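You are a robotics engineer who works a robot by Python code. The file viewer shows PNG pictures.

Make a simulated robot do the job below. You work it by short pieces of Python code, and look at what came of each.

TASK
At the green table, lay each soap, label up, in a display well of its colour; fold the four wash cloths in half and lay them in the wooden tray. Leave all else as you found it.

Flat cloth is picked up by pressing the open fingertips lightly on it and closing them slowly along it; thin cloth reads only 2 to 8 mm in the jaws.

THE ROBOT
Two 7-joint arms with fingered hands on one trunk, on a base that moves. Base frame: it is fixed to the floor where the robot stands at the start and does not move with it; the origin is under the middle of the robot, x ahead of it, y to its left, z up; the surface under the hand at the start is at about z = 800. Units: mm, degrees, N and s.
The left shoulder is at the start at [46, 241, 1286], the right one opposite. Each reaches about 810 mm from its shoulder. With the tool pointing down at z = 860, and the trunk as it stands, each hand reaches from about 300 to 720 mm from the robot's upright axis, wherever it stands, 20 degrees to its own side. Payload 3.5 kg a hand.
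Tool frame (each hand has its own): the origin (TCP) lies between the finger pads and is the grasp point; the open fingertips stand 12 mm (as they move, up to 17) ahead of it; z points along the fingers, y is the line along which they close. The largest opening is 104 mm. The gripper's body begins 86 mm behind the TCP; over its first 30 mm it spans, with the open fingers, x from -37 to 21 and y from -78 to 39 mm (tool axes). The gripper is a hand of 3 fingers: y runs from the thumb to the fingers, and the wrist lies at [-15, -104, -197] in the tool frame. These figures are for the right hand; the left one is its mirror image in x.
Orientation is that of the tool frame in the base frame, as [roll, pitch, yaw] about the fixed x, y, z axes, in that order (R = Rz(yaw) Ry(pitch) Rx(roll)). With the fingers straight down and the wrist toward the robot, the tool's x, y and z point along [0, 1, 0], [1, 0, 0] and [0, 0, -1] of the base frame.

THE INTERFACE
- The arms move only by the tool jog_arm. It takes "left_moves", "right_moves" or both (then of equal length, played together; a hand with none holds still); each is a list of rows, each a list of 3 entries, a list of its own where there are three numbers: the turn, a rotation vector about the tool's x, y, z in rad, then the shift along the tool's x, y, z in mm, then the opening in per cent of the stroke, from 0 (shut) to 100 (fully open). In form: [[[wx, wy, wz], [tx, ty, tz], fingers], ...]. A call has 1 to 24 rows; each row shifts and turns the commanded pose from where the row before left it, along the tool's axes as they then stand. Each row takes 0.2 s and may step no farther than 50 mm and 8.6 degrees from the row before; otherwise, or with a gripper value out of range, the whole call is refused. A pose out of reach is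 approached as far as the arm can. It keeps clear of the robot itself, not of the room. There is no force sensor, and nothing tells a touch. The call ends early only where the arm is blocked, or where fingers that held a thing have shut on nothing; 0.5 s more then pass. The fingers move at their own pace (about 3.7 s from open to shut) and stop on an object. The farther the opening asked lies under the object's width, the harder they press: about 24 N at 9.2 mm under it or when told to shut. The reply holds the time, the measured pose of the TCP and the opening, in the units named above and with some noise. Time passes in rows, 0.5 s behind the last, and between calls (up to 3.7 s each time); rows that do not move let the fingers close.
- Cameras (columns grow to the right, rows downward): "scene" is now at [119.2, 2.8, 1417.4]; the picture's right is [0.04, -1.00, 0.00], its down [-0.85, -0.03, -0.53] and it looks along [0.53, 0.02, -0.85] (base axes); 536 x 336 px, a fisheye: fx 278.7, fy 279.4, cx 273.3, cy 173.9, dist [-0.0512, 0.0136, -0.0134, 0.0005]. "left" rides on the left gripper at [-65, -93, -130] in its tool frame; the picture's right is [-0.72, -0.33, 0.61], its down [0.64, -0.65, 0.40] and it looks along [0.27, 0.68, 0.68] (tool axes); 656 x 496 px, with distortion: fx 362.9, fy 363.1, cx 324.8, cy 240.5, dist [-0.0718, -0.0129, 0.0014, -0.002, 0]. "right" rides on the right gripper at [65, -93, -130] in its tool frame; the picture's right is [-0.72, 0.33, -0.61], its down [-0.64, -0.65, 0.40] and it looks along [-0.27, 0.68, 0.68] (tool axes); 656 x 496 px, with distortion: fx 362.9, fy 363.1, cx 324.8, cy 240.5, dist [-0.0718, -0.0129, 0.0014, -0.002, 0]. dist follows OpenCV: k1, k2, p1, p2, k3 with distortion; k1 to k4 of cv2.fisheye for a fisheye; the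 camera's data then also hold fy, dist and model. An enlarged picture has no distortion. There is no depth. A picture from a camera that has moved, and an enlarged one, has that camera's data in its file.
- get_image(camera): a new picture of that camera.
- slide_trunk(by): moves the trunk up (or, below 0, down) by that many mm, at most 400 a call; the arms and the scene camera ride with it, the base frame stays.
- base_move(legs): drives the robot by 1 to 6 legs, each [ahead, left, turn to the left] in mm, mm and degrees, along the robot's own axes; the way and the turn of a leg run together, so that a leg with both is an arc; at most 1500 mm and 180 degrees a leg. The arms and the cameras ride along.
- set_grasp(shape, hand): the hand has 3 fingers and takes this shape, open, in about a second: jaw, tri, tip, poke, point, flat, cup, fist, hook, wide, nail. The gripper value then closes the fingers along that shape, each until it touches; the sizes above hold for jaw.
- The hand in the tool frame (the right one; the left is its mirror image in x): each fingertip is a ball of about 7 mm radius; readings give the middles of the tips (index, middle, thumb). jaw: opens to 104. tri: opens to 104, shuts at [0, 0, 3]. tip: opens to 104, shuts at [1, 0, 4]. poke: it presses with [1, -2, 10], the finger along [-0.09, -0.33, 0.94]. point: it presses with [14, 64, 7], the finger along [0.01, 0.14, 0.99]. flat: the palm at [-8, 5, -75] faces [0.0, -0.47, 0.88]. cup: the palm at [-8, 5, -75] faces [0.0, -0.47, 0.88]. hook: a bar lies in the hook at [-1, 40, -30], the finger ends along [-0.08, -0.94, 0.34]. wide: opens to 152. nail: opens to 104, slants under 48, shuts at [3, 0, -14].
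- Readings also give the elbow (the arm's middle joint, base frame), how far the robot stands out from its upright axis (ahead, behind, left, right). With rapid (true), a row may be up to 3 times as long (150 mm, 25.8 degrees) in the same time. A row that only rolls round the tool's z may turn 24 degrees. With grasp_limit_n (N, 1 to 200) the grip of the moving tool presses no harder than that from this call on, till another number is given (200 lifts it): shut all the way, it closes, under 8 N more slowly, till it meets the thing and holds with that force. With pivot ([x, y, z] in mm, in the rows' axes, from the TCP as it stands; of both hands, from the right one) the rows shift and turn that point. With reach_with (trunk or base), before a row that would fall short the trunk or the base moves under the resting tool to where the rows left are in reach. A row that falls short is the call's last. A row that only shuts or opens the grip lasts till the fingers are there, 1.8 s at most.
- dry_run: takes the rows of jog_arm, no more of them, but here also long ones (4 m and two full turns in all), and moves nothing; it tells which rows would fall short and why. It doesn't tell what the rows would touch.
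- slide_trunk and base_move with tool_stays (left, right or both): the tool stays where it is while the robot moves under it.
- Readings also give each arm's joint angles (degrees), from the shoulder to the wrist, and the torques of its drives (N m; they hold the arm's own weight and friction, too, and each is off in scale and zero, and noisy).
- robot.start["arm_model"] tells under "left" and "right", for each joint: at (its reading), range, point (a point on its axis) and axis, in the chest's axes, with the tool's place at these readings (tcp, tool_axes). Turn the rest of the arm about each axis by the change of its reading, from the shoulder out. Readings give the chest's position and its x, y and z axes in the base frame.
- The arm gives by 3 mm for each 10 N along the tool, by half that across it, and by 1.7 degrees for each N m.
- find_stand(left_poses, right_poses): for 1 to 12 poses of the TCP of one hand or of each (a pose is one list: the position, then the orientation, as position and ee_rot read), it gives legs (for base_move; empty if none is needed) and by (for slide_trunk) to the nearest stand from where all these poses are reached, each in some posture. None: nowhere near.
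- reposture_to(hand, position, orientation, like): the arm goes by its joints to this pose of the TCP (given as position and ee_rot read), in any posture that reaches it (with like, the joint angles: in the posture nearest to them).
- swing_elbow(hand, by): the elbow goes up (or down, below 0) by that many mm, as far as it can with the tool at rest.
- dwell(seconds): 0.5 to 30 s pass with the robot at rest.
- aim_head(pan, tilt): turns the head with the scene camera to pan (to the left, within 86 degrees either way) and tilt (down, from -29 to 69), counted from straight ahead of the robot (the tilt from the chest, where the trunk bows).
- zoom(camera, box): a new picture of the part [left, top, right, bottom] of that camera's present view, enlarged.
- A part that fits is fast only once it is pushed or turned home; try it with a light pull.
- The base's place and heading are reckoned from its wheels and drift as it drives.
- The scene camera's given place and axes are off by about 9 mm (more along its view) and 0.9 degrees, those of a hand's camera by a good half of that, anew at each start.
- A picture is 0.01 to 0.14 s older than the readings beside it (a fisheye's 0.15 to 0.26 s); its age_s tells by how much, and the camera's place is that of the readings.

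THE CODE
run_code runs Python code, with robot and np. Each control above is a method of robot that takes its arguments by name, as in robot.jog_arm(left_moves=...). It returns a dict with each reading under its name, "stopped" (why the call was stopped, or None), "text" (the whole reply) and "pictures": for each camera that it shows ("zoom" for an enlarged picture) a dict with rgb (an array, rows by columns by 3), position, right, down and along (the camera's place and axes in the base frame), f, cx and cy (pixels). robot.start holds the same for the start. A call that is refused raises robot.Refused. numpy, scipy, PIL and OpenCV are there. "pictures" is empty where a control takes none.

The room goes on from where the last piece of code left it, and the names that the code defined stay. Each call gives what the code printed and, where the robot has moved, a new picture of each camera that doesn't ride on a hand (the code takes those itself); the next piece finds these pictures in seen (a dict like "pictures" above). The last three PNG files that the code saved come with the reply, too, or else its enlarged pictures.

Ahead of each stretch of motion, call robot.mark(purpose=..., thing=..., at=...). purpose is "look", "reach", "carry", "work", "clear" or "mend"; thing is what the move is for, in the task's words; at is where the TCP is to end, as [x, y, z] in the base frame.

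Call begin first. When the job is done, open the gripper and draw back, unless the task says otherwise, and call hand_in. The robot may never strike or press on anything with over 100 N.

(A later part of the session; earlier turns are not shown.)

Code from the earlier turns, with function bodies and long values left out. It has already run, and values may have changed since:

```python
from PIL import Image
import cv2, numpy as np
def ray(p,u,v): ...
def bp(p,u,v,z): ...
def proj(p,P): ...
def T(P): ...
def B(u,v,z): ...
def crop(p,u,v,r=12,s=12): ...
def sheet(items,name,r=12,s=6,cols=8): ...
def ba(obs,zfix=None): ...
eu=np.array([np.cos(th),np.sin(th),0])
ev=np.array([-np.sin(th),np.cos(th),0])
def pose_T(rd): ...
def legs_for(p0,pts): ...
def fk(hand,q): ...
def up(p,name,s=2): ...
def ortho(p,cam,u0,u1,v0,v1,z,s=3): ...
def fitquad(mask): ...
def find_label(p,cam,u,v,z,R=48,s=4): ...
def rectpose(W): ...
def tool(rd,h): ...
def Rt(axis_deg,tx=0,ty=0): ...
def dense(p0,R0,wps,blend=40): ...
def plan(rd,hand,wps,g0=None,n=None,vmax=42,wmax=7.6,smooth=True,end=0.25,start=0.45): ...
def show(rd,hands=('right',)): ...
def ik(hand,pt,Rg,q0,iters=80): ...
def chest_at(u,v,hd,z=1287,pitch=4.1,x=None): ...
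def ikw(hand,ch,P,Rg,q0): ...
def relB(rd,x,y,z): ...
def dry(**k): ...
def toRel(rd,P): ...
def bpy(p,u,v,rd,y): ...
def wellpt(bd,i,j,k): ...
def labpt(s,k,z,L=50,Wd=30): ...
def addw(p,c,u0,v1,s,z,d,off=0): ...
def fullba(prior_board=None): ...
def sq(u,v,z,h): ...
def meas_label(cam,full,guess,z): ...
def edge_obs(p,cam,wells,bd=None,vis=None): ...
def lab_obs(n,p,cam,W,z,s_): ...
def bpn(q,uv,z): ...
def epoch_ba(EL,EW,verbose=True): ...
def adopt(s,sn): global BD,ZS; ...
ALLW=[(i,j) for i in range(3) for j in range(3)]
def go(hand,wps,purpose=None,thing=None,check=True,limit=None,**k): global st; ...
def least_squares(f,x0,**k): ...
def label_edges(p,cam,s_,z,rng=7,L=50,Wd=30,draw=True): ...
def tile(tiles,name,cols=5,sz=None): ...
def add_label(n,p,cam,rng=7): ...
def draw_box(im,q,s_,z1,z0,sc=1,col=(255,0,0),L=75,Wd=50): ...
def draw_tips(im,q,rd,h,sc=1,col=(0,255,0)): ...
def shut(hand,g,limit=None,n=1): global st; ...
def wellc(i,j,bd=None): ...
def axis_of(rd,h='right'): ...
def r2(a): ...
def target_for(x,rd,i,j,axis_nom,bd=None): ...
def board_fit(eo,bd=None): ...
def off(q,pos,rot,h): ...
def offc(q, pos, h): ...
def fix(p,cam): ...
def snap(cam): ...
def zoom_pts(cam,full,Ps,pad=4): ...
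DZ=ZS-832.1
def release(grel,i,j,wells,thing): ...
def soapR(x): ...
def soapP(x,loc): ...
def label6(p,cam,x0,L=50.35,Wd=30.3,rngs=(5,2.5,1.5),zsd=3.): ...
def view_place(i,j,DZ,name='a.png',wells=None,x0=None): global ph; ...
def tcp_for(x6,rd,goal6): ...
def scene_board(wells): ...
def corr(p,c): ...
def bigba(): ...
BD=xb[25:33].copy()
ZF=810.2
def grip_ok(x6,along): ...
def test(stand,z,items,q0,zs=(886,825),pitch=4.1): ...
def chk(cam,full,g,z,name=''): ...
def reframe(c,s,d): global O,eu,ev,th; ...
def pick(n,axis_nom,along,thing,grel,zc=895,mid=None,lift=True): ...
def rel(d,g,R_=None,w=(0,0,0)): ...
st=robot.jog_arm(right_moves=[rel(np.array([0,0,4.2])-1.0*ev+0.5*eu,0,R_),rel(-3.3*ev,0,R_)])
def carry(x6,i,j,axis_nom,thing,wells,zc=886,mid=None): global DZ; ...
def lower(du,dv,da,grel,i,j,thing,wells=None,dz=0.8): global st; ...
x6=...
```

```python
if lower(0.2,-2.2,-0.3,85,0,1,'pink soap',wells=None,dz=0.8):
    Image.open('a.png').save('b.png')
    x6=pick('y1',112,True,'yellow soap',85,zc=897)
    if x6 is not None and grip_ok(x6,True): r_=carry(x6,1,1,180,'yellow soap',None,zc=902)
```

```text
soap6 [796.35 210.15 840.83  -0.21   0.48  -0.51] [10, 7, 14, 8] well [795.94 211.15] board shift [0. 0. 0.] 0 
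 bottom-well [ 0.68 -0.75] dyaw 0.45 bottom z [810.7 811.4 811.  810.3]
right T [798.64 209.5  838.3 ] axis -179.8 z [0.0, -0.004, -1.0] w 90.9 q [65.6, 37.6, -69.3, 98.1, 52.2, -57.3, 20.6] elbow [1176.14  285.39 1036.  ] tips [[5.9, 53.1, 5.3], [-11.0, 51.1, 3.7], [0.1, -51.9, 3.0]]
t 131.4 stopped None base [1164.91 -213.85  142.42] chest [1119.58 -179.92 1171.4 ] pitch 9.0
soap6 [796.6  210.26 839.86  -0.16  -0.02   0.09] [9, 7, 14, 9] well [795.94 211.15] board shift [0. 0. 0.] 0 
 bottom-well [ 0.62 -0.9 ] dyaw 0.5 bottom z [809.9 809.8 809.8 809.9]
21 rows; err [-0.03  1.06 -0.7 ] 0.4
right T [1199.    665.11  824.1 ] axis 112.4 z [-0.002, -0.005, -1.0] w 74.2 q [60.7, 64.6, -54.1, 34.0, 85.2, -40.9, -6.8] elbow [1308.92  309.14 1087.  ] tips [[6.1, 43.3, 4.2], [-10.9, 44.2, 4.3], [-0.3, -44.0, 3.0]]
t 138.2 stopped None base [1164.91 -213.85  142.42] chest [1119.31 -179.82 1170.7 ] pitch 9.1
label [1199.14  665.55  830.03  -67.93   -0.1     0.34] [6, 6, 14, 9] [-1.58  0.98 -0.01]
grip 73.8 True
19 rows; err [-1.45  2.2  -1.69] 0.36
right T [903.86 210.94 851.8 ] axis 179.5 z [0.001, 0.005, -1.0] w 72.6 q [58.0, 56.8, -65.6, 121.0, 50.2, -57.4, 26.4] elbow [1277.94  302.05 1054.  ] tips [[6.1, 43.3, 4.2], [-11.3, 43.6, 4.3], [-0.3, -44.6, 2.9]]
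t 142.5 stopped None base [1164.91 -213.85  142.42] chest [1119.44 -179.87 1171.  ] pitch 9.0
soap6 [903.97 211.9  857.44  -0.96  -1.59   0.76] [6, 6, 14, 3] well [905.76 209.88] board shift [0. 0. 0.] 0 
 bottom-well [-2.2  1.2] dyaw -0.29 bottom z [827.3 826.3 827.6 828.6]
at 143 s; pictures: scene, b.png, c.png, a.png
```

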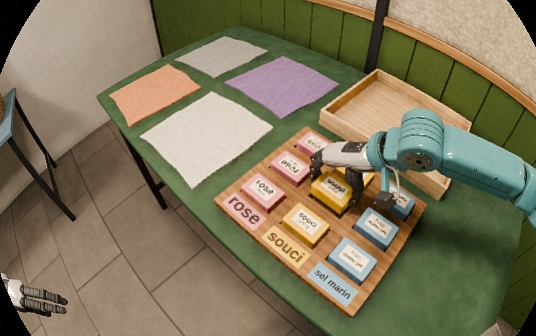

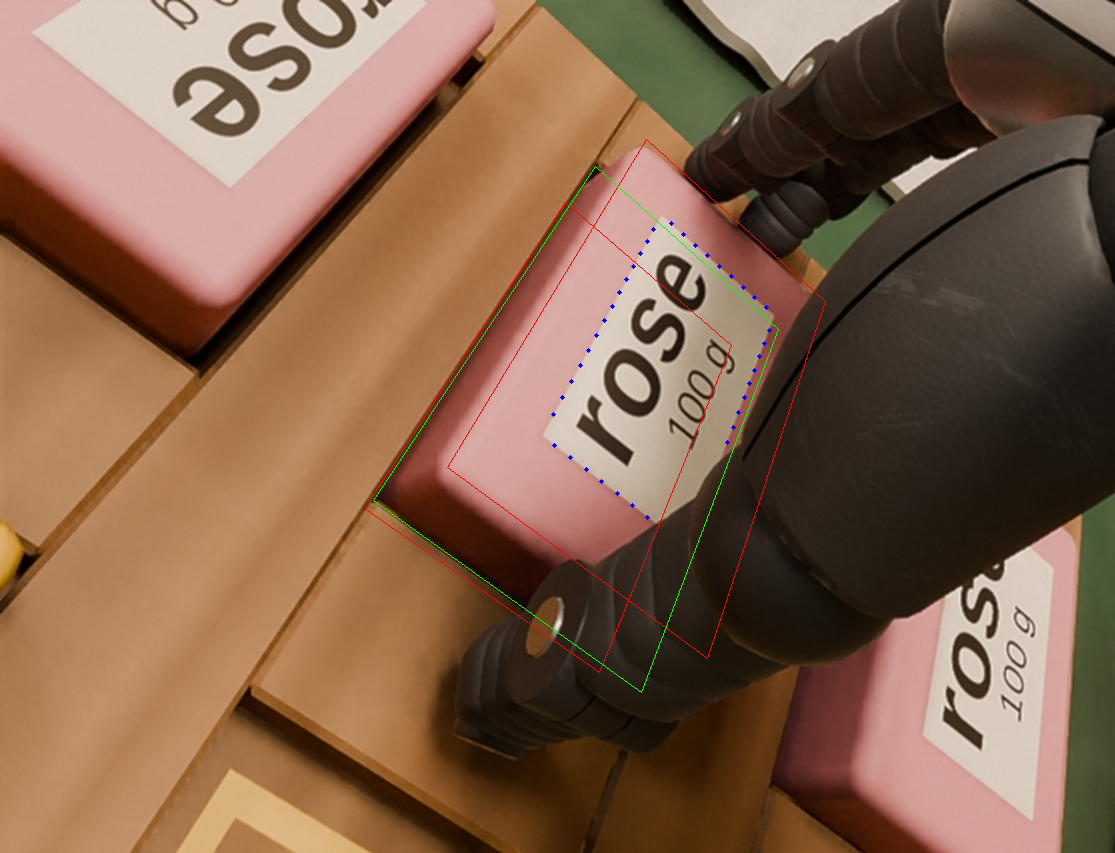

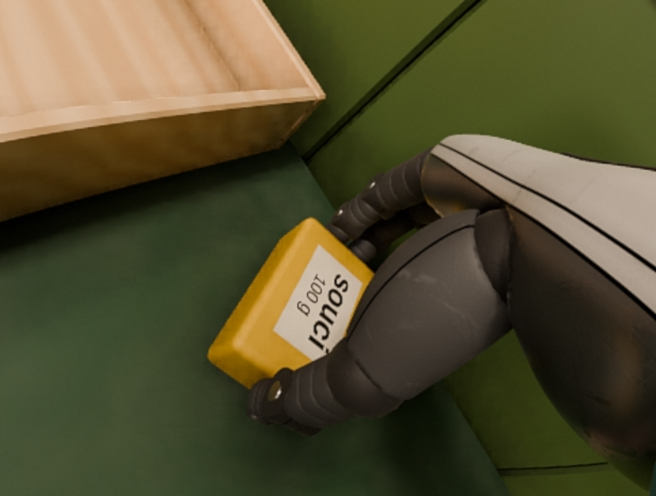

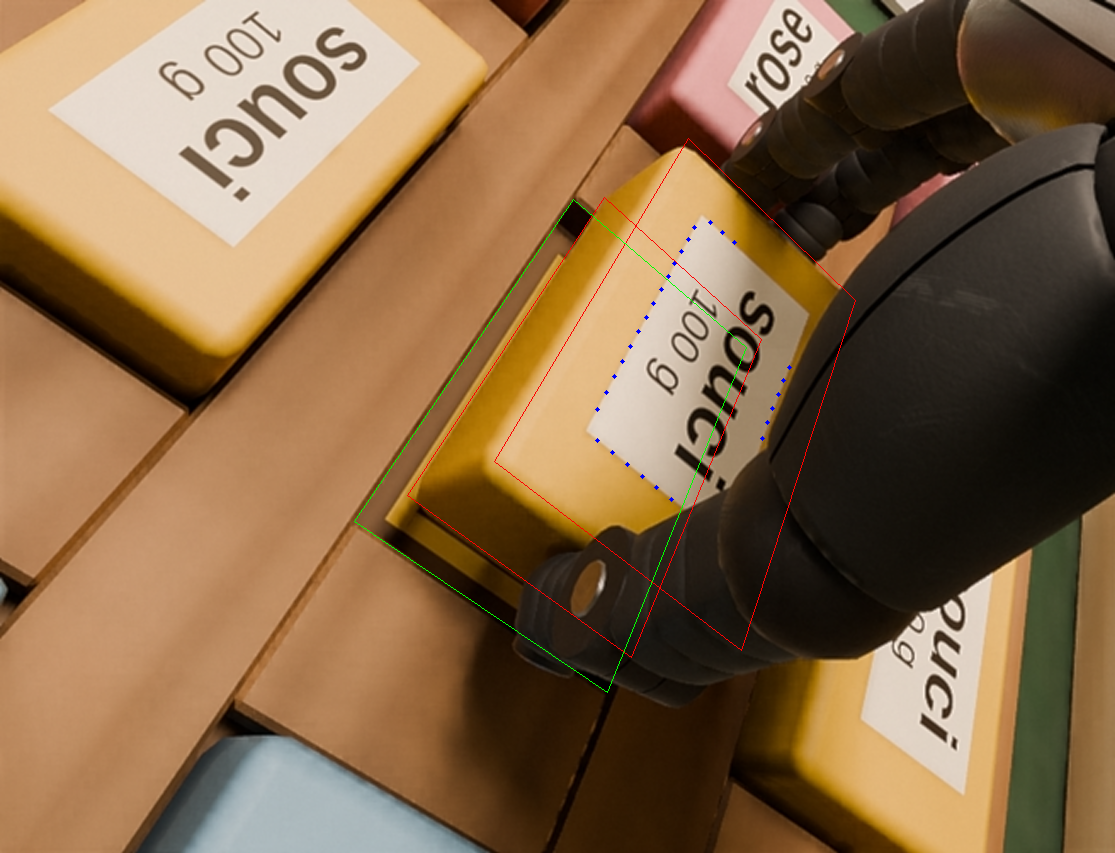

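```python
print(lower(1.9,-1.7,0.2,82,1,1,'yellow soap',wells=None,dz=0.8))
Sf=snap('scene'); Zc1=zoom_pts('scene',Sf,[B(u,v,803) for u in (40,730) for v in (10,680)],pad=3)
Image.fromarray(ortho(Zc1,'scene',0,760,-20,740,803,1.4)).save('b.png')
Zc2=zoom_pts('scene',Sf,sq(550,170,803,160),pad=3); up(Zc2,'c.png')
```

```text
soap6 [905.48 210.21 840.68  -0.8   -1.4    0.68] [7, 6, 14, 3] well [905.76 209.88] board shift [0. 0. 0.] 0 
 bottom-well [-0.65 -0.4 ] dyaw -0.13 bottom z [810.5 809.6 810.9 811.7]
right T [905.48 208.94 835.1 ] axis 179.5 z [0.001, 0.005, -1.0] w 83.8 q [55.9, 56.4, -66.3, 120.0, 47.8, -55.5, 26.7] elbow [1279.24  299.34 1047.  ] tips [[5.5, 49.5, 4.1], [-10.2, 50.5, 3.4], [0.6, -51.0, 3.7]]
t 145.0 stopped None base [1164.91 -213.85  142.42] chest [1119.44 -179.87 1171.  ] pitch 9.0
soap6 [906.07 209.97 840.07  -0.78  -0.43   0.07] [8, 7, 14, 4] well [905.76 209.88] board shift [0. 0. 0.] 0 
 bottom-well [ 0.26 -0.13] dyaw -0.12 bottom z [809.9 809.8 810.2 810.3]
True
at 145 s; pictures: scene, a.png, b.png, c.png
```

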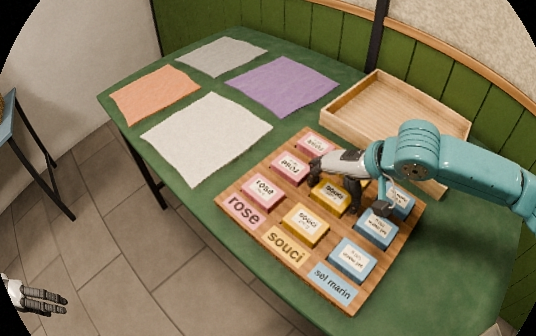

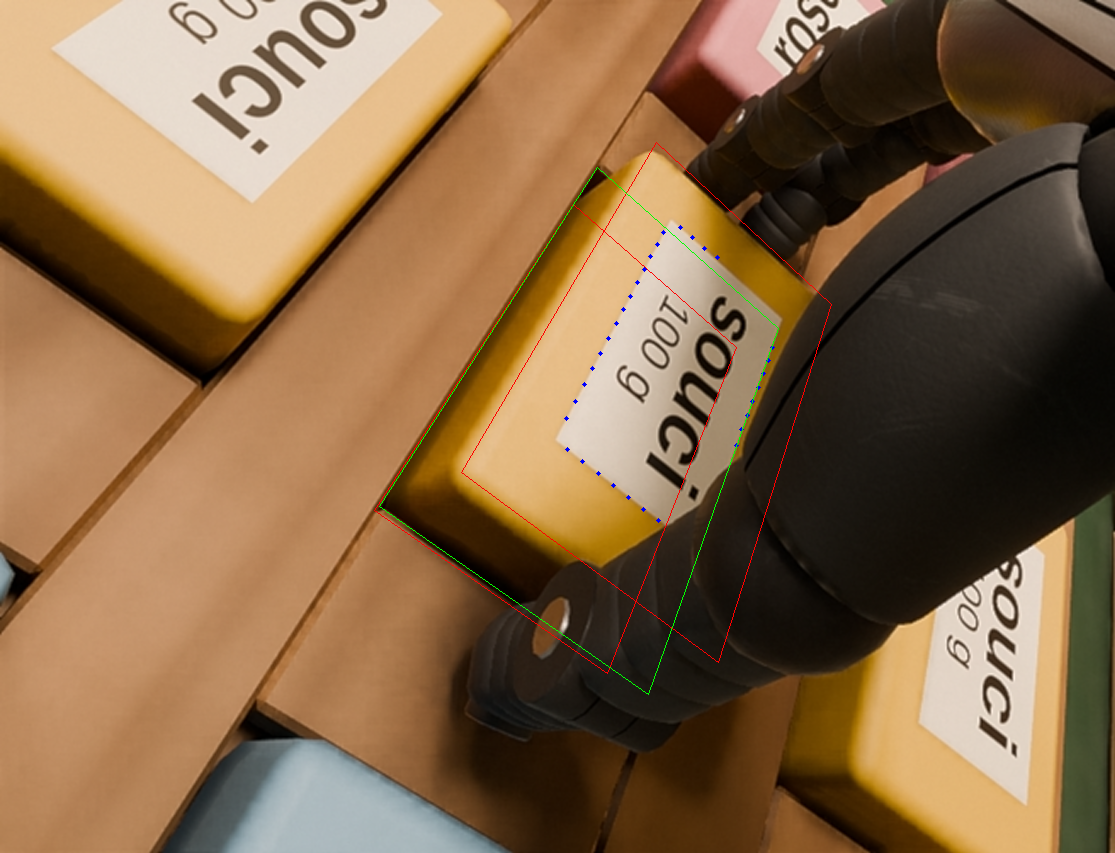

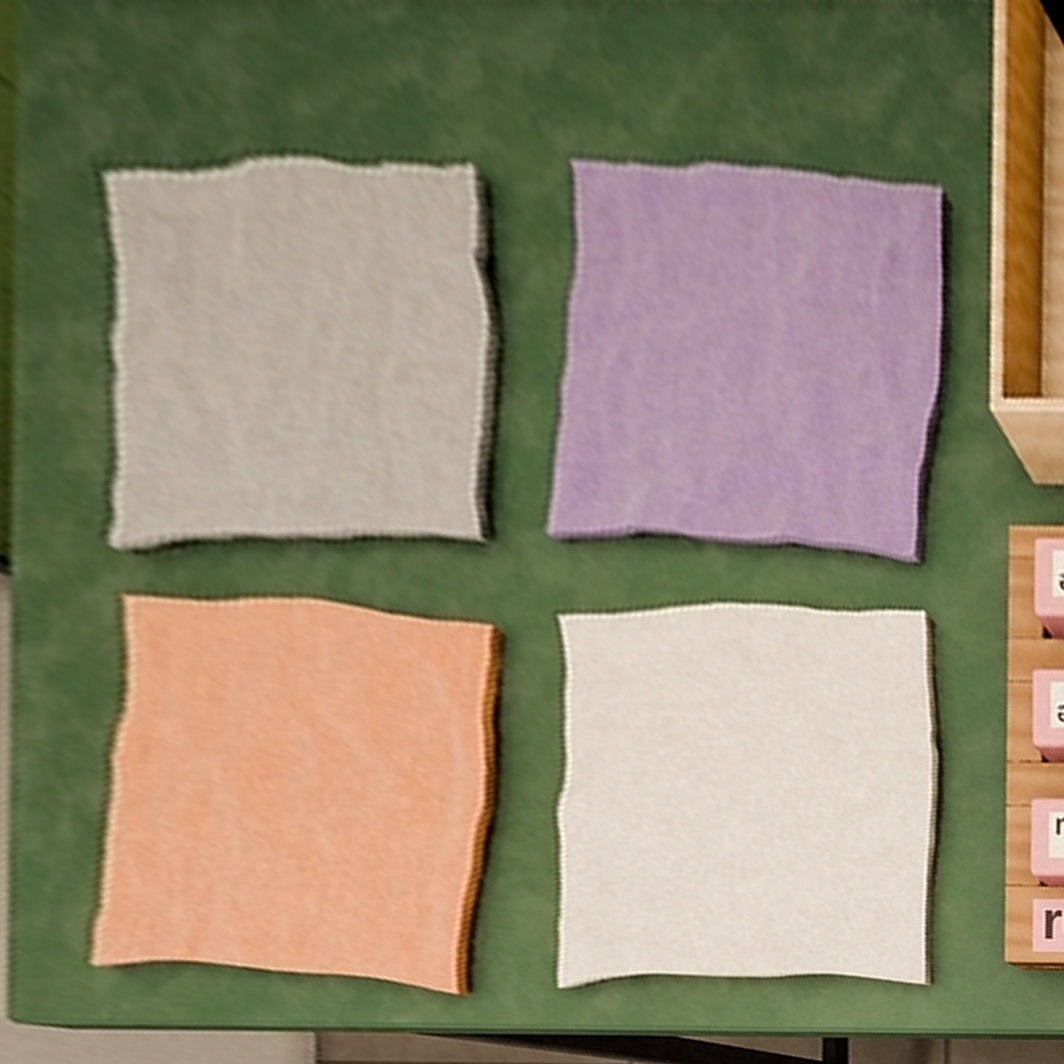

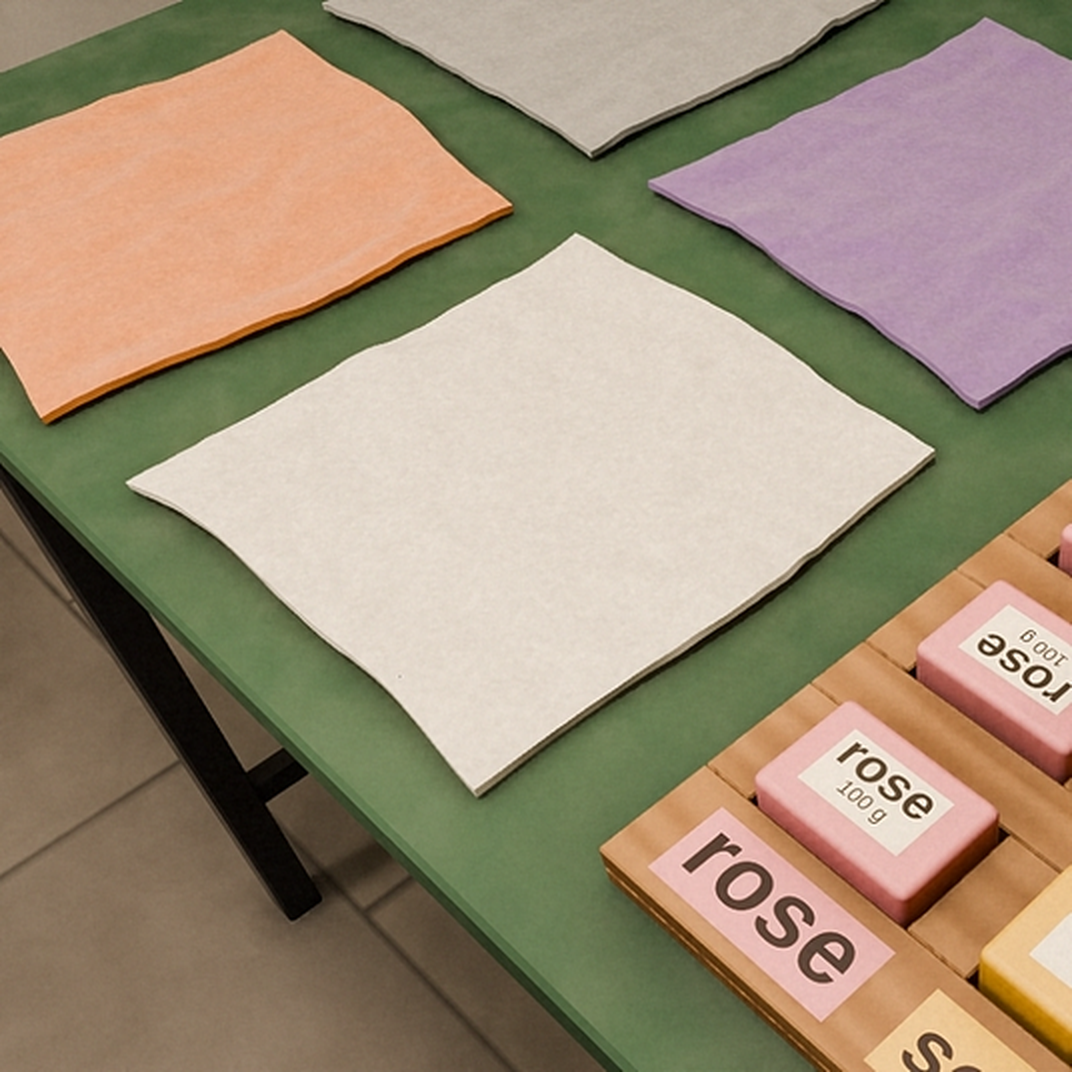

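```python
def test2(stand,by,items):
    pitch=4.1-0.0425*by; ch=chest_at(*stand,z=1287+by,pitch=pitch); q=np.array([40,35,-40,80,40,-70,30.])
    for lab,v,z,tx in items:
        P=B(stand[0]+112,v,z); q,e,el=ikw('right',ch,P,Rt(90,tx),q); w=P+Rt(90,tx)@[-15,-104,-197]; sh=ch[0]+ch[1]@[20,-240.5,0]
        print('  ',lab,round(e),q.round(),'elbow',(el-[stand[0],0,0]).round(),'wrist',(T(w)-[stand[0],0,0]).round(),'dist',round(np.linalg.norm(w-sh)))
for by in (-115,-190):
    print(by)
    test2((530,-400,90),by,[('near pinch',170,812,0),('lift',170,1000,25)])
    test2((530,-200,90),by,[('far pinch',485,812,0),('lift',485,1000,25),('far start',670,950,45),('far mid',630,880,33),('far end',585,825,22),('near start',550,950,25),('near end',450,825,8)])
Zt=zoom_pts('scene',Sf,[B(u,v,z) for u in (720,1120) for v in (380,740) for z in (800,860)],pad=2); up(Zt,'a.png')
Image.fromarray(np.hstack([ortho(Zt,'scene',710,1130,360,760,850,1.5),ortho(Zt,'scene',710,1130,360,760,808,1.5)])).save('b.png')
```

```text
-115
   near pinch 0 [ 48.  20. -49.  95.  15. -81.  48.] elbow [ 324. -126.  955.] wrist [ 127.   66. 1009.] dist 437
   lift 0 [ 55.  24. -47. 121.   4. -93.  52.] elbow [ 345. -105.  987.] wrist [ 127.   -8. 1135.] dist 338
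   far pinch 0 [ 64.   7. -48.  55.  20. -63.  36.] elbow [ 258.  133. 1010.] wrist [ 127.  381. 1009.] dist 542
   lift 0 [ 65.  18. -46.  91.   8. -74.  46.] elbow [ 312.  131. 1021.] wrist [ 127.  307. 1135.] dist 447
   far start 28 [ 78.  -6. -37.  16. -57. -14.  91.] elbow [ 192.  163. 1083.] wrist [ 127.  457. 1016.] dist 612
   far mid 15 [ 74.  -7. -27.  16. -33. -16.  59.] elbow [ 189.  156. 1066.] wrist [127. 435. 989.] dist 599
   far end 2 [ 73.  -9. -25.  11. -17. -21.  41.] elbow [ 182.  154. 1065.] wrist [127. 415. 969.] dist 586
   near start 56 [ 90. -12. -39.   6.  11. -38.  30.] elbow [ 161.  168. 1147.] wrist [ 127.  372. 1085.] dist 516
   near end 76 [ 82. -12. -70.   6.  47. -49.  27.] elbow [ 153.  156. 1095.] wrist [ 127.  320. 1006.] dist 486
-190
   near pinch 0 [ 56.  22. -47. 106.  20. -94.  49.] elbow [332. -90. 899.] wrist [ 127.   66. 1009.] dist 396
   lift 0 [  69.   22.  -44.  125.   13. -105.   51.] elbow [336. -53. 954.] wrist [ 127.   -8. 1135.] dist 321
   far pinch 0 [ 69.  12. -46.  71.  23. -78.  38.] elbow [283. 157. 945.] wrist [ 127.  381. 1009.] dist 506
   lift 0 [ 76.  18. -44.  97.  14. -85.  44.] elbow [313. 167. 980.] wrist [ 127.  307. 1135.] dist 429
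   far start 0 [ 85.  -2. -44.  27. -21. -23.  63.] elbow [ 208.  189. 1024.] wrist [ 127.  457. 1016.] dist 578
   far mid 0 [ 76.   2. -43.  43.  -4. -37.  47.] elbow [233. 176. 979.] wrist [127. 435. 989.] dist 562
   far end 0 [ 70.   5. -44.  53.   4. -48.  41.] elbow [249. 163. 951.] wrist [127. 415. 969.] dist 546
   near start 0 [ 73.  11. -41.  77.   8. -69.  39.] elbow [280. 169. 968.] wrist [ 127.  372. 1085.] dist 490
   near end 0 [ 59.  15. -42.  91.  13. -82.  41.] elbow [302. 125. 905.] wrist [ 127.  320. 1006.] dist 448
at 145 s; pictures: a.png, b.png
```

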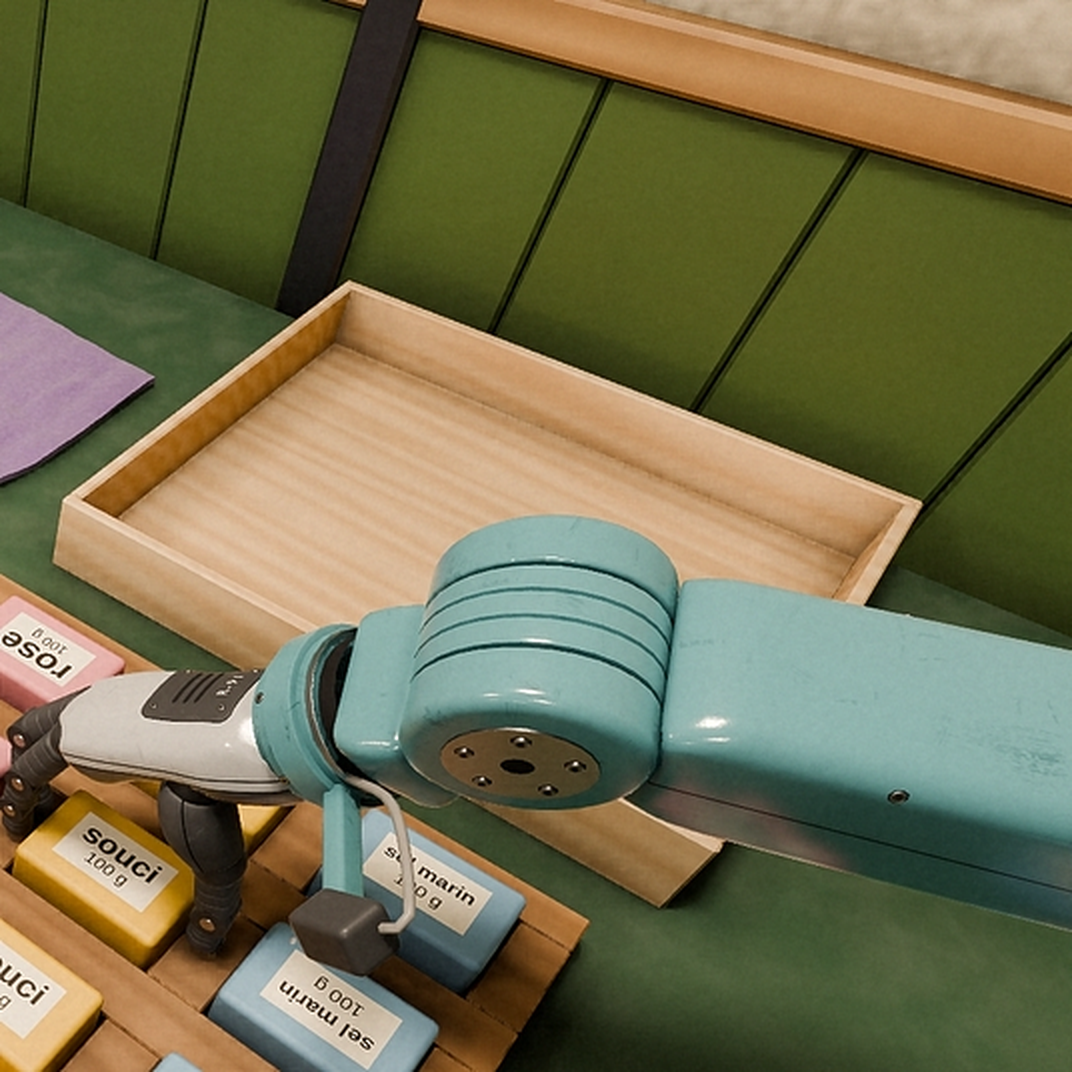

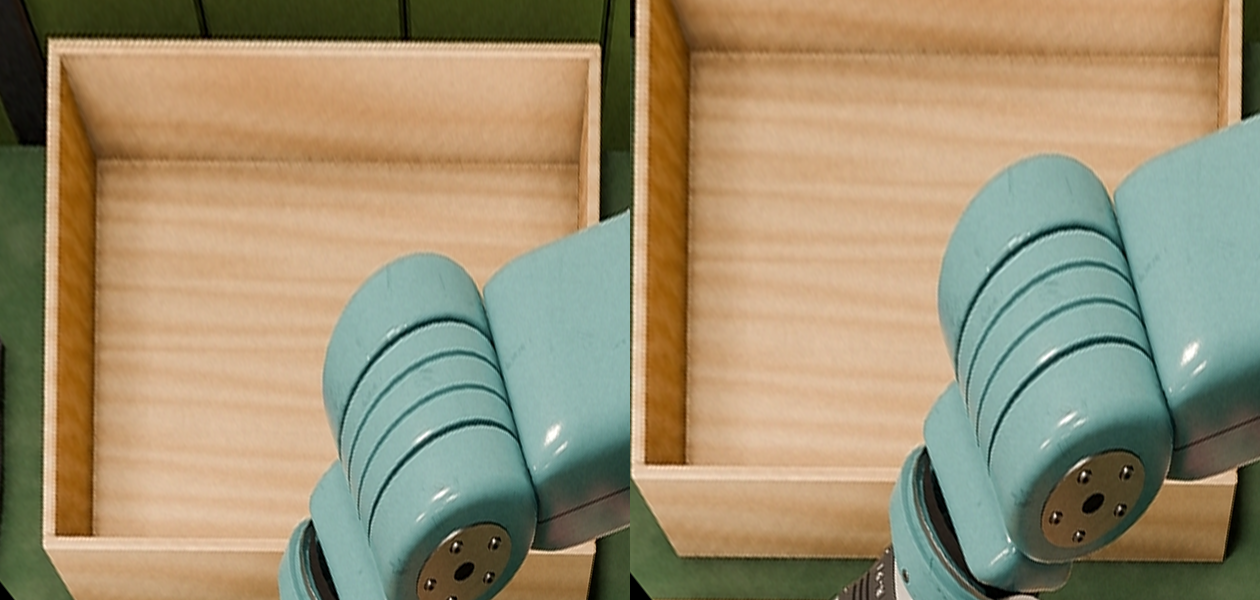

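```python
def plan2(wl,wr,**k):
    n=max(len(plan(st,'left',wl,**k)[0]),len(plan(st,'right',wr,**k)[0]),k.pop('nmin',0) if 'nmin' in k else 0)
    while True:
        a=plan(st,'left',wl,n=n,**k); b=plan(st,'right',wr,n=n,**k)
        if len(a[0])==len(b[0]): return a,b
        n=max(len(a[0]),len(b[0]))
def go2(wl,wr,purpose=None,thing=None,check=True,limit=None,**k):
    global st
    a,b=plan2(wl,wr,**k)
    if check:
        t=dry(left_moves=a[0][:24],right_moves=b[0][:24])
        if 'every row' not in t or 'fall short' in t: print('DRY:',robot.dry_run(left_moves=a[0][:24],right_moves=b[0][:24])['text']); return False
    if purpose: robot.mark(purpose=purpose,thing=thing,at=b[1][-1].tolist())
    for i0 in range(0,len(a[0]),24):
        kw=dict(left_moves=a[0][i0:i0+24],right_moves=b[0][i0:i0+24])
        if limit: kw['grasp_limit_n']=limit
        st=robot.jog_arm(**kw)
        if st['stopped']: print('STOPPED',st['stopped']); return False
    print(len(a[0]),'rows; errL',tool(st,'left')[0]-a[1][-1],'errR',tool(st,'right')[0]-b[1][-1]); return True
hd=pose_T(st)[2]; p_,R_=tool(st,'right')
wr=[(p_+[0,0,28],R_,82,20),(relB(st,500,-150,920),Rt(hd+25),48),(relB(st,560,-112,955),Rt(hd),48)]
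wl=[(relB(st,420,320,905),Rt(hd-45,18),48),(relB(st,560,112,955),Rt(hd),48)]
if go2(wl,wr,'reach','white wash cloth'): show(st,('left','right'))
Sf=snap('scene')
for ij in ALLW:
    try: chk('scene',Sf,np.r_[wellc(*ij),BD[2]],840.2,ij)
    except Exception as e: print(ij,'hidden')
```

```text
14 rows; errL [ 0.76  0.45 -0.1 ] errR [-0.38 -0.55 -0.4 ]
left T [653.29  39.65 954.9 ] axis 142.5 z [0.002, 0.003, -1.0] w 48.6 q [56.0, 13.6, -36.0, 105.7, 17.6, -105.1, 39.8] elbow [ 739.1  -260.23  983.  ] tips [[-6.7, 32.6, 3.8], [11.3, 32.4, 3.6], [0.1, -33.2, 3.5]]
right T [789.31 215.78 954.6 ] axis 142.5 z [0.002, -0.001, -1.0] w 50.2 q [75.5, 29.4, -63.5, 105.8, 39.3, -92.9, 62.1] elbow [1122.8   278.66 1071.  ] tips [[5.6, 31.6, 4.0], [-11.1, 31.0, 4.8], [0.0, -33.4, 2.9]]
t 148.4 stopped None base [1164.91 -213.85  142.42] chest [1119.66 -180.1  1171.8 ] pitch 9.0
(0, 0) scene [834.95  91.94 916.52  -7.85  10.3  -14.63] [14, 7, 14, 1] d [ 39.99 -34.28  -7.18]
(0, 1) scene [796.91 211.53 839.65  -0.33  -0.47  -0.43] [14, 9, 14, 9] d [0.97 0.38 0.33]
(0, 2) scene [798.29 298.1  839.75  -0.79  -0.11  -0.35] [14, 9, 14, 9] d [ 1.37  2.02 -0.13]
(1, 0) scene [904.84 127.05 839.59  -0.61  -0.43  -0.39] [14, 9, 14, 9] d [0.07 2.1  0.06]
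(1, 1) scene [906.12 211.1  840.06  -0.82   0.18  -0.32] [3, 7, 14, 9] d [ 0.35  1.23 -0.16]
(1, 2) scene [907.39 294.82 839.55  -0.84  -0.03  -0.27] [14, 9, 14, 9] d [ 0.64  0.02 -0.18]
(2, 0) scene [1015.49  125.9   838.69   -0.44    0.01   -0.07] [14, 9, 14, 9] d [0.89 2.22 0.22]
(2, 1) scene [1015.91  211.23  838.81   -0.44    0.16    0.02] [14, 9, 14, 9] d [0.33 2.63 0.22]
(2, 2) scene [1016.67  296.27  839.82   -0.55    0.61   -0.36] [14, 9, 14, 9] d [0.11 2.74 0.12]
at 148 s; pictures: scene, 353_zoom.png, 354_zoom.png, 355_zoom.png
```

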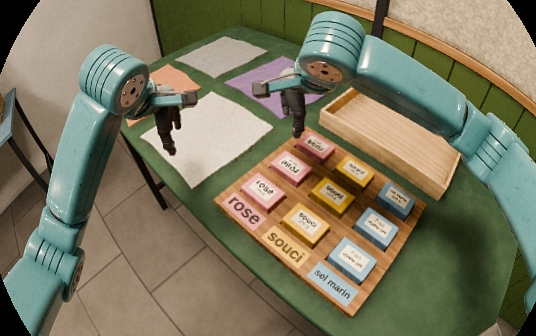

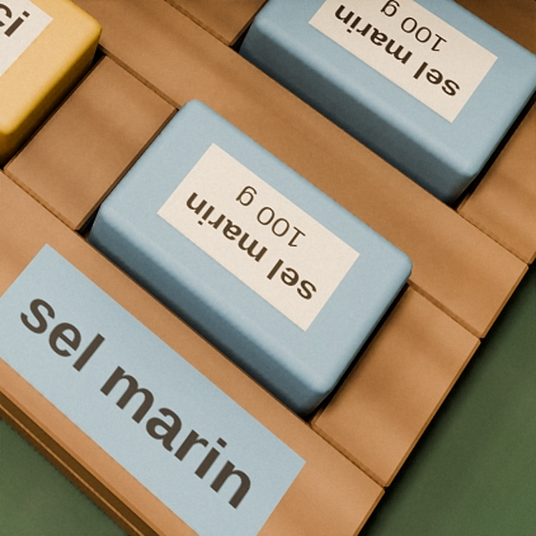

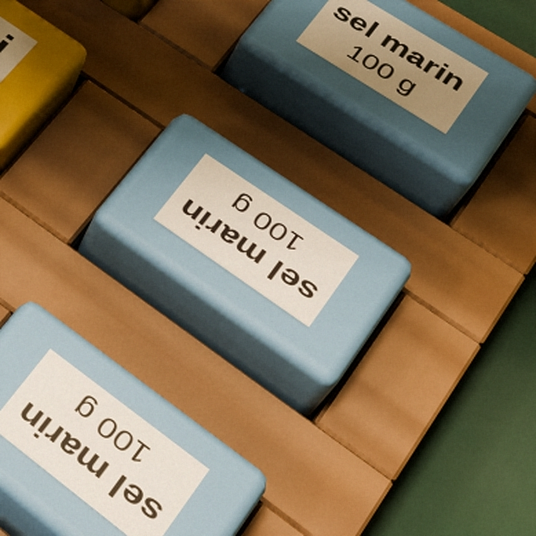

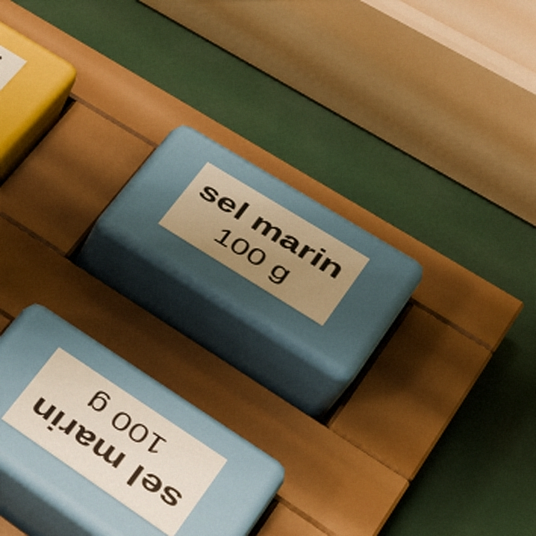

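```python
lg=legs_for(pose_T(st),[(525,-402,89.5)]); print(lg)
robot.mark(purpose='reach',thing='white wash cloth',at=B(642,170,880).tolist())
st=robot.base_move(legs=lg)
st=robot.slide_trunk(by=-75); show(st,('left','right'))
st=robot.aim_head(pan=0,tilt=36)
Sf=snap('scene'); Zc=zoom_pts('scene',Sf,[B(u,v,803) for u in (360,760) for v in (0,400)],pad=3)
def orthog(p,cam,u0,u1,v0,v1,z,s,name=None,step=50):
    im=ortho(p,cam,u0,u1,v0,v1,z,s).copy()
    for u in range(int(np.ceil(u0/step))*step,int(u1),step):
        x=int(round((u-u0)*s)); cv2.line(im,(x,0),(x,8),(255,255,0),1); cv2.putText(im,str(u),(x-12,20),0,.4,(255,255,0),1)
        for v in range(int(np.ceil(v0/step))*step,int(v1),step): cv2.drawMarker(im,(x,int(round((v1-v)*s))),(255,0,0),cv2.MARKER_CROSS,5)
    for v in range(int(np.ceil(v0/step))*step,int(v1),step): cv2.putText(im,str(v),(2,int(round((v1-v)*s))+4),0,.4,(255,255,0),1)
    if name: Image.fromarray(im).save(name)
    return im
orthog(Zc,'scene',360,780,-20,400,804,2,'a.png')
Rr_=snap('right'); Ll_=snap('left'); Image.fromarray(np.hstack([Ll_['rgb'],Rr_['rgb']])).save('b.png')
```

```text
[[115.0, 681.7, -52.92]]
left T [402.31 155.07 881.5 ] axis 91.1 z [0.009, 0.002, -1.0] w 48.6 q [52.8, 6.5, -27.9, 112.6, 7.6, -111.2, 30.9] elbow [256.55 -93.49 877.  ] tips [[-6.7, 32.6, 3.8], [11.3, 32.4, 3.6], [0.1, -33.2, 3.5]]
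right T [625.75 159.52 881.  ] axis 91.4 z [-0.002, 0.001, -1.0] w 50.2 q [63.2, 20.7, -43.3, 112.4, 25.1, -106.1, 49.2] elbow [846.2  -58.04 922.  ] tips [[5.6, 31.6, 4.0], [-11.1, 31.0, 4.8], [0.0, -33.4, 2.9]]
t 153.8 stopped None base [ 526.98 -404.87   91.02] chest [ 522.89 -319.55 1097.5 ] pitch 13.3
at 155 s; pictures: scene, a.png, b.png
```

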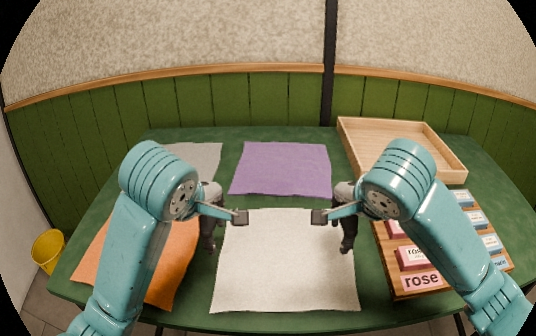

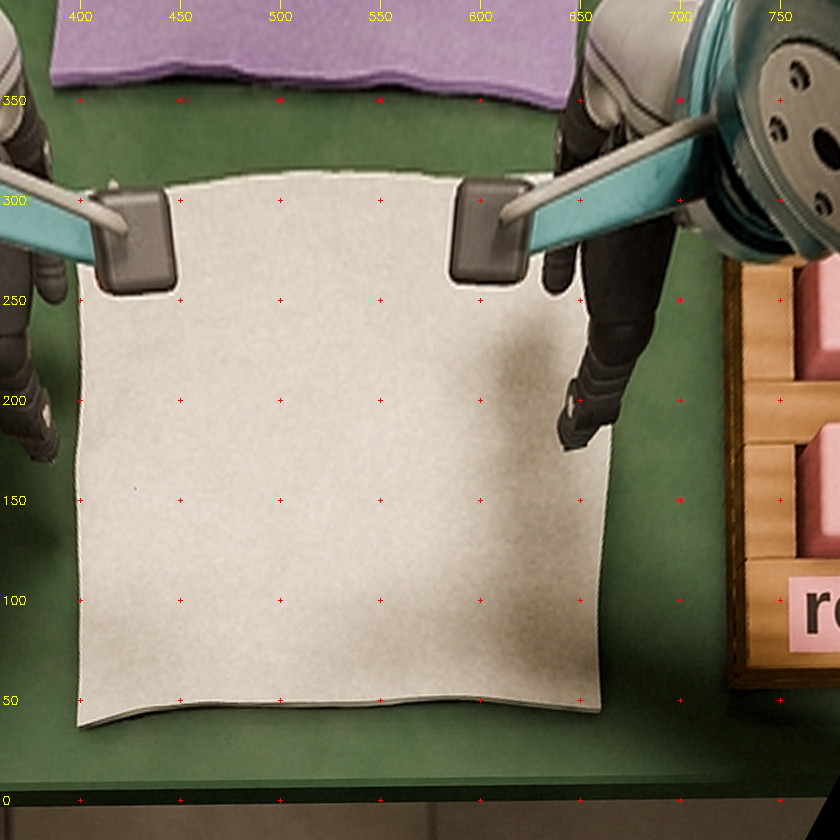

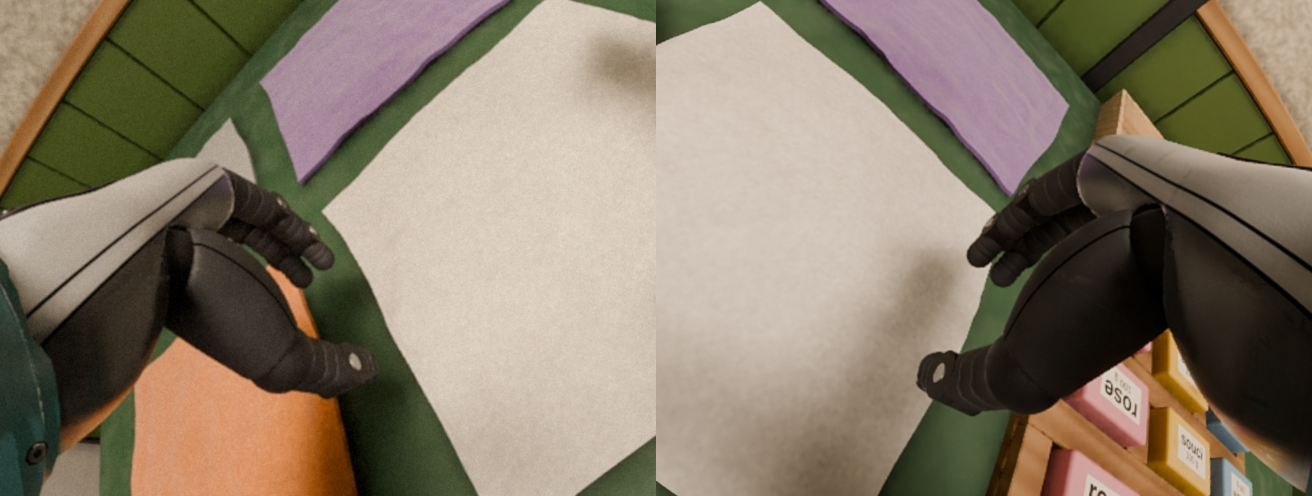

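```python
print('bucket',T(bp(corr(Sf,'scene'),48,243,250)),T(bp(corr(Sf,'scene'),48,270,0)))
a=orthog(Ll_,'left',370,700,0,340,804,2); b=orthog(Rr_,'right',370,700,0,340,804,2); Image.fromarray(np.hstack([a,b])).save('a.png')
```

```text
bucket [-831.12  502.78  250.  ] [-1008.11   447.19     0.  ]
at 155 s; pictures: a.png
```

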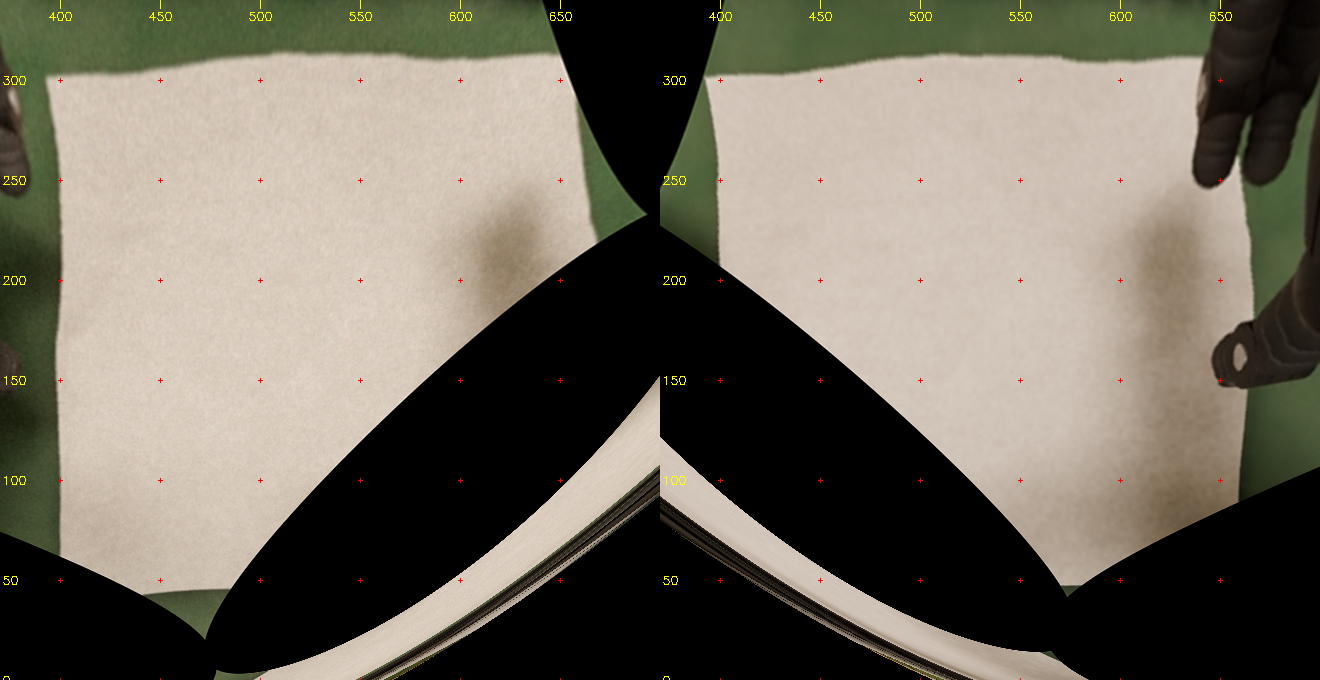

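```python
robot.mark(purpose='reach',thing='white wash cloth (elbows clear of the table)',at=B(640,178.5,812).tolist())
st=robot.swing_elbow(hand='left',by=110); st=robot.swing_elbow(hand='right',by=65); show(st,('left','right'))
PL,PR=np.array([421,172.5]),np.array([640,178.5]); AX=90+np.degrees(np.arctan2(*(PR-PL)[::-1]))
def down_on(PL,PR,z,g,thing,tx=0.8,pre=None):
    AX=90+np.degrees(np.arctan2(*(PR-PL)[::-1]))
    w=[(pre[k] if pre else [])+[(B(*P,z+24),Rt(AX,tx),g,36),(B(*P,z+6),Rt(AX,tx),g,14),(B(*P,z),Rt(AX,tx),g,5)] for k,P in enumerate((PL,PR))]
    return go2(w[0],w[1],'reach',thing)
down_on(PL,PR,811.5,48,'white wash cloth'); show(st,('left','right'))
def both(name='a.png'):
    global Ll_,Rr_
    Rr_=snap('right'); Ll_=snap('left'); Image.fromarray(np.hstack([Ll_['rgb'],Rr_['rgb']])).save(name)
both()
```

```text
left T [402.26 155.16 879.9 ] axis 91.2 z [0.007, -0.001, -1.0] w 48.6 q [76.6, 30.1, -60.7, 112.7, 37.6, -97.6, 64.1] elbow [147.59 -55.91 981.  ] tips [[-6.7, 32.6, 3.8], [11.3, 32.4, 3.6], [0.1, -33.2, 3.5]]
right T [626.42 159.74 879.3 ] axis 91.3 z [-0.001, -0.003, -1.0] w 50.2 q [78.3, 31.0, -62.7, 112.5, 39.2, -96.5, 65.0] elbow [891.68 -39.56 988.  ] tips [[5.6, 31.6, 4.0], [-11.1, 31.0, 4.8], [0.0, -33.4, 2.9]]
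t 157.3 stopped None base [ 526.98 -404.87   91.02] chest [ 522.91 -318.44 1096.3 ] pitch 13.4
6 rows; errL [0.51 0.47 2.8 ] errR [0.25 0.75 2.8 ]
left T [421.26 173.14 814.3 ] axis 91.2 z [0.006, 0.013, -1.0] w 50.6 q [71.1, 26.4, -65.5, 104.9, 28.9, -89.3, 64.4] elbow [166.74 -61.15 951.  ] tips [[-6.7, 32.6, 3.8], [11.3, 32.4, 3.6], [0.2, -33.9, 3.0]]
right T [639.9  179.28 814.3 ] axis 91.4 z [0.008, 0.018, -1.0] w 50.2 q [71.2, 32.9, -65.4, 107.5, 31.5, -85.7, 63.2] elbow [900.76 -58.5  959.  ] tips [[5.6, 31.6, 4.0], [-11.1, 31.0, 4.8], [0.0, -33.4, 2.9]]
t 159.0 stopped None base [ 526.94 -404.78   91.02] chest [ 522.81 -319.15 1096.4 ] pitch 13.4
at 159 s; pictures: scene, a.png
```

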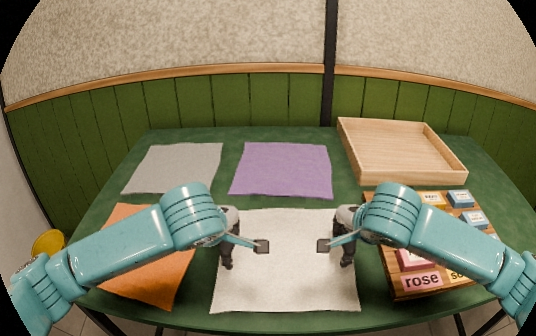

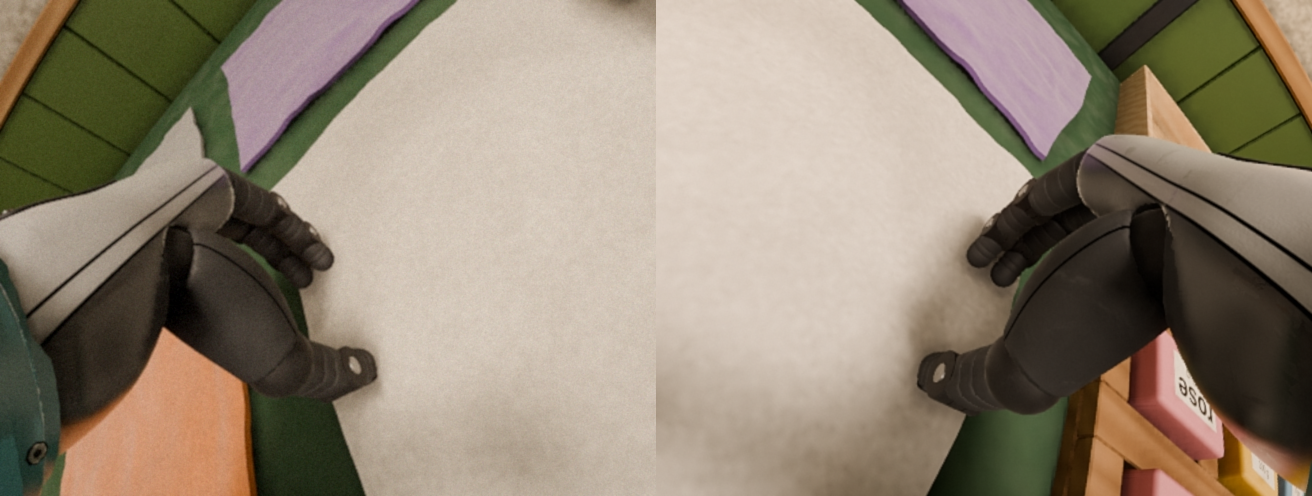

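```python
def pinch(g0,thing):
    global st
    gs=[g for g in np.arange(g0-4,10,-4)]+[5,0,0,0]
    rows=[[[0,0,0],[0,0,0],float(g)] for g in gs]
    robot.mark(purpose='work',thing=thing+' (pinch the midline)',at=st['right_position'])
    st=robot.jog_arm(left_moves=rows,right_moves=rows,grasp_limit_n=200); show(st,('left','right'))
pinch(48,'white wash cloth'); both()
Sf=snap('scene'); Zc=zoom_pts('scene',Sf,[B(u,v,803) for u in (370,690) for v in (20,330)],pad=3); up(Zc,'b.png')
```

```text
left T [421.39 173.32 814.7 ] axis 91.2 z [0.007, 0.016, -1.0] w 9.0 q [71.1, 26.4, -65.4, 104.9, 28.8, -89.2, 64.5] elbow [165.84 -61.58 951.  ] tips [[-5.0, 9.5, 2.8], [10.7, 10.3, 2.8], [-1.2, -6.5, 0.8]]
right T [639.98 178.88 814.9 ] axis 91.3 z [0.008, 0.017, -1.0] w 7.7 q [71.2, 33.0, -65.3, 107.6, 31.6, -85.8, 63.2] elbow [900.76 -58.5  960.  ] tips [[9.9, 9.8, 3.5], [-10.6, 10.3, 3.9], [2.1, -5.6, 1.8]]
t 162.3 stopped None base [ 526.94 -404.78   91.02] chest [ 522.85 -319.24 1096.4 ] pitch 13.4
at 162 s; pictures: scene, a.png, b.png
```

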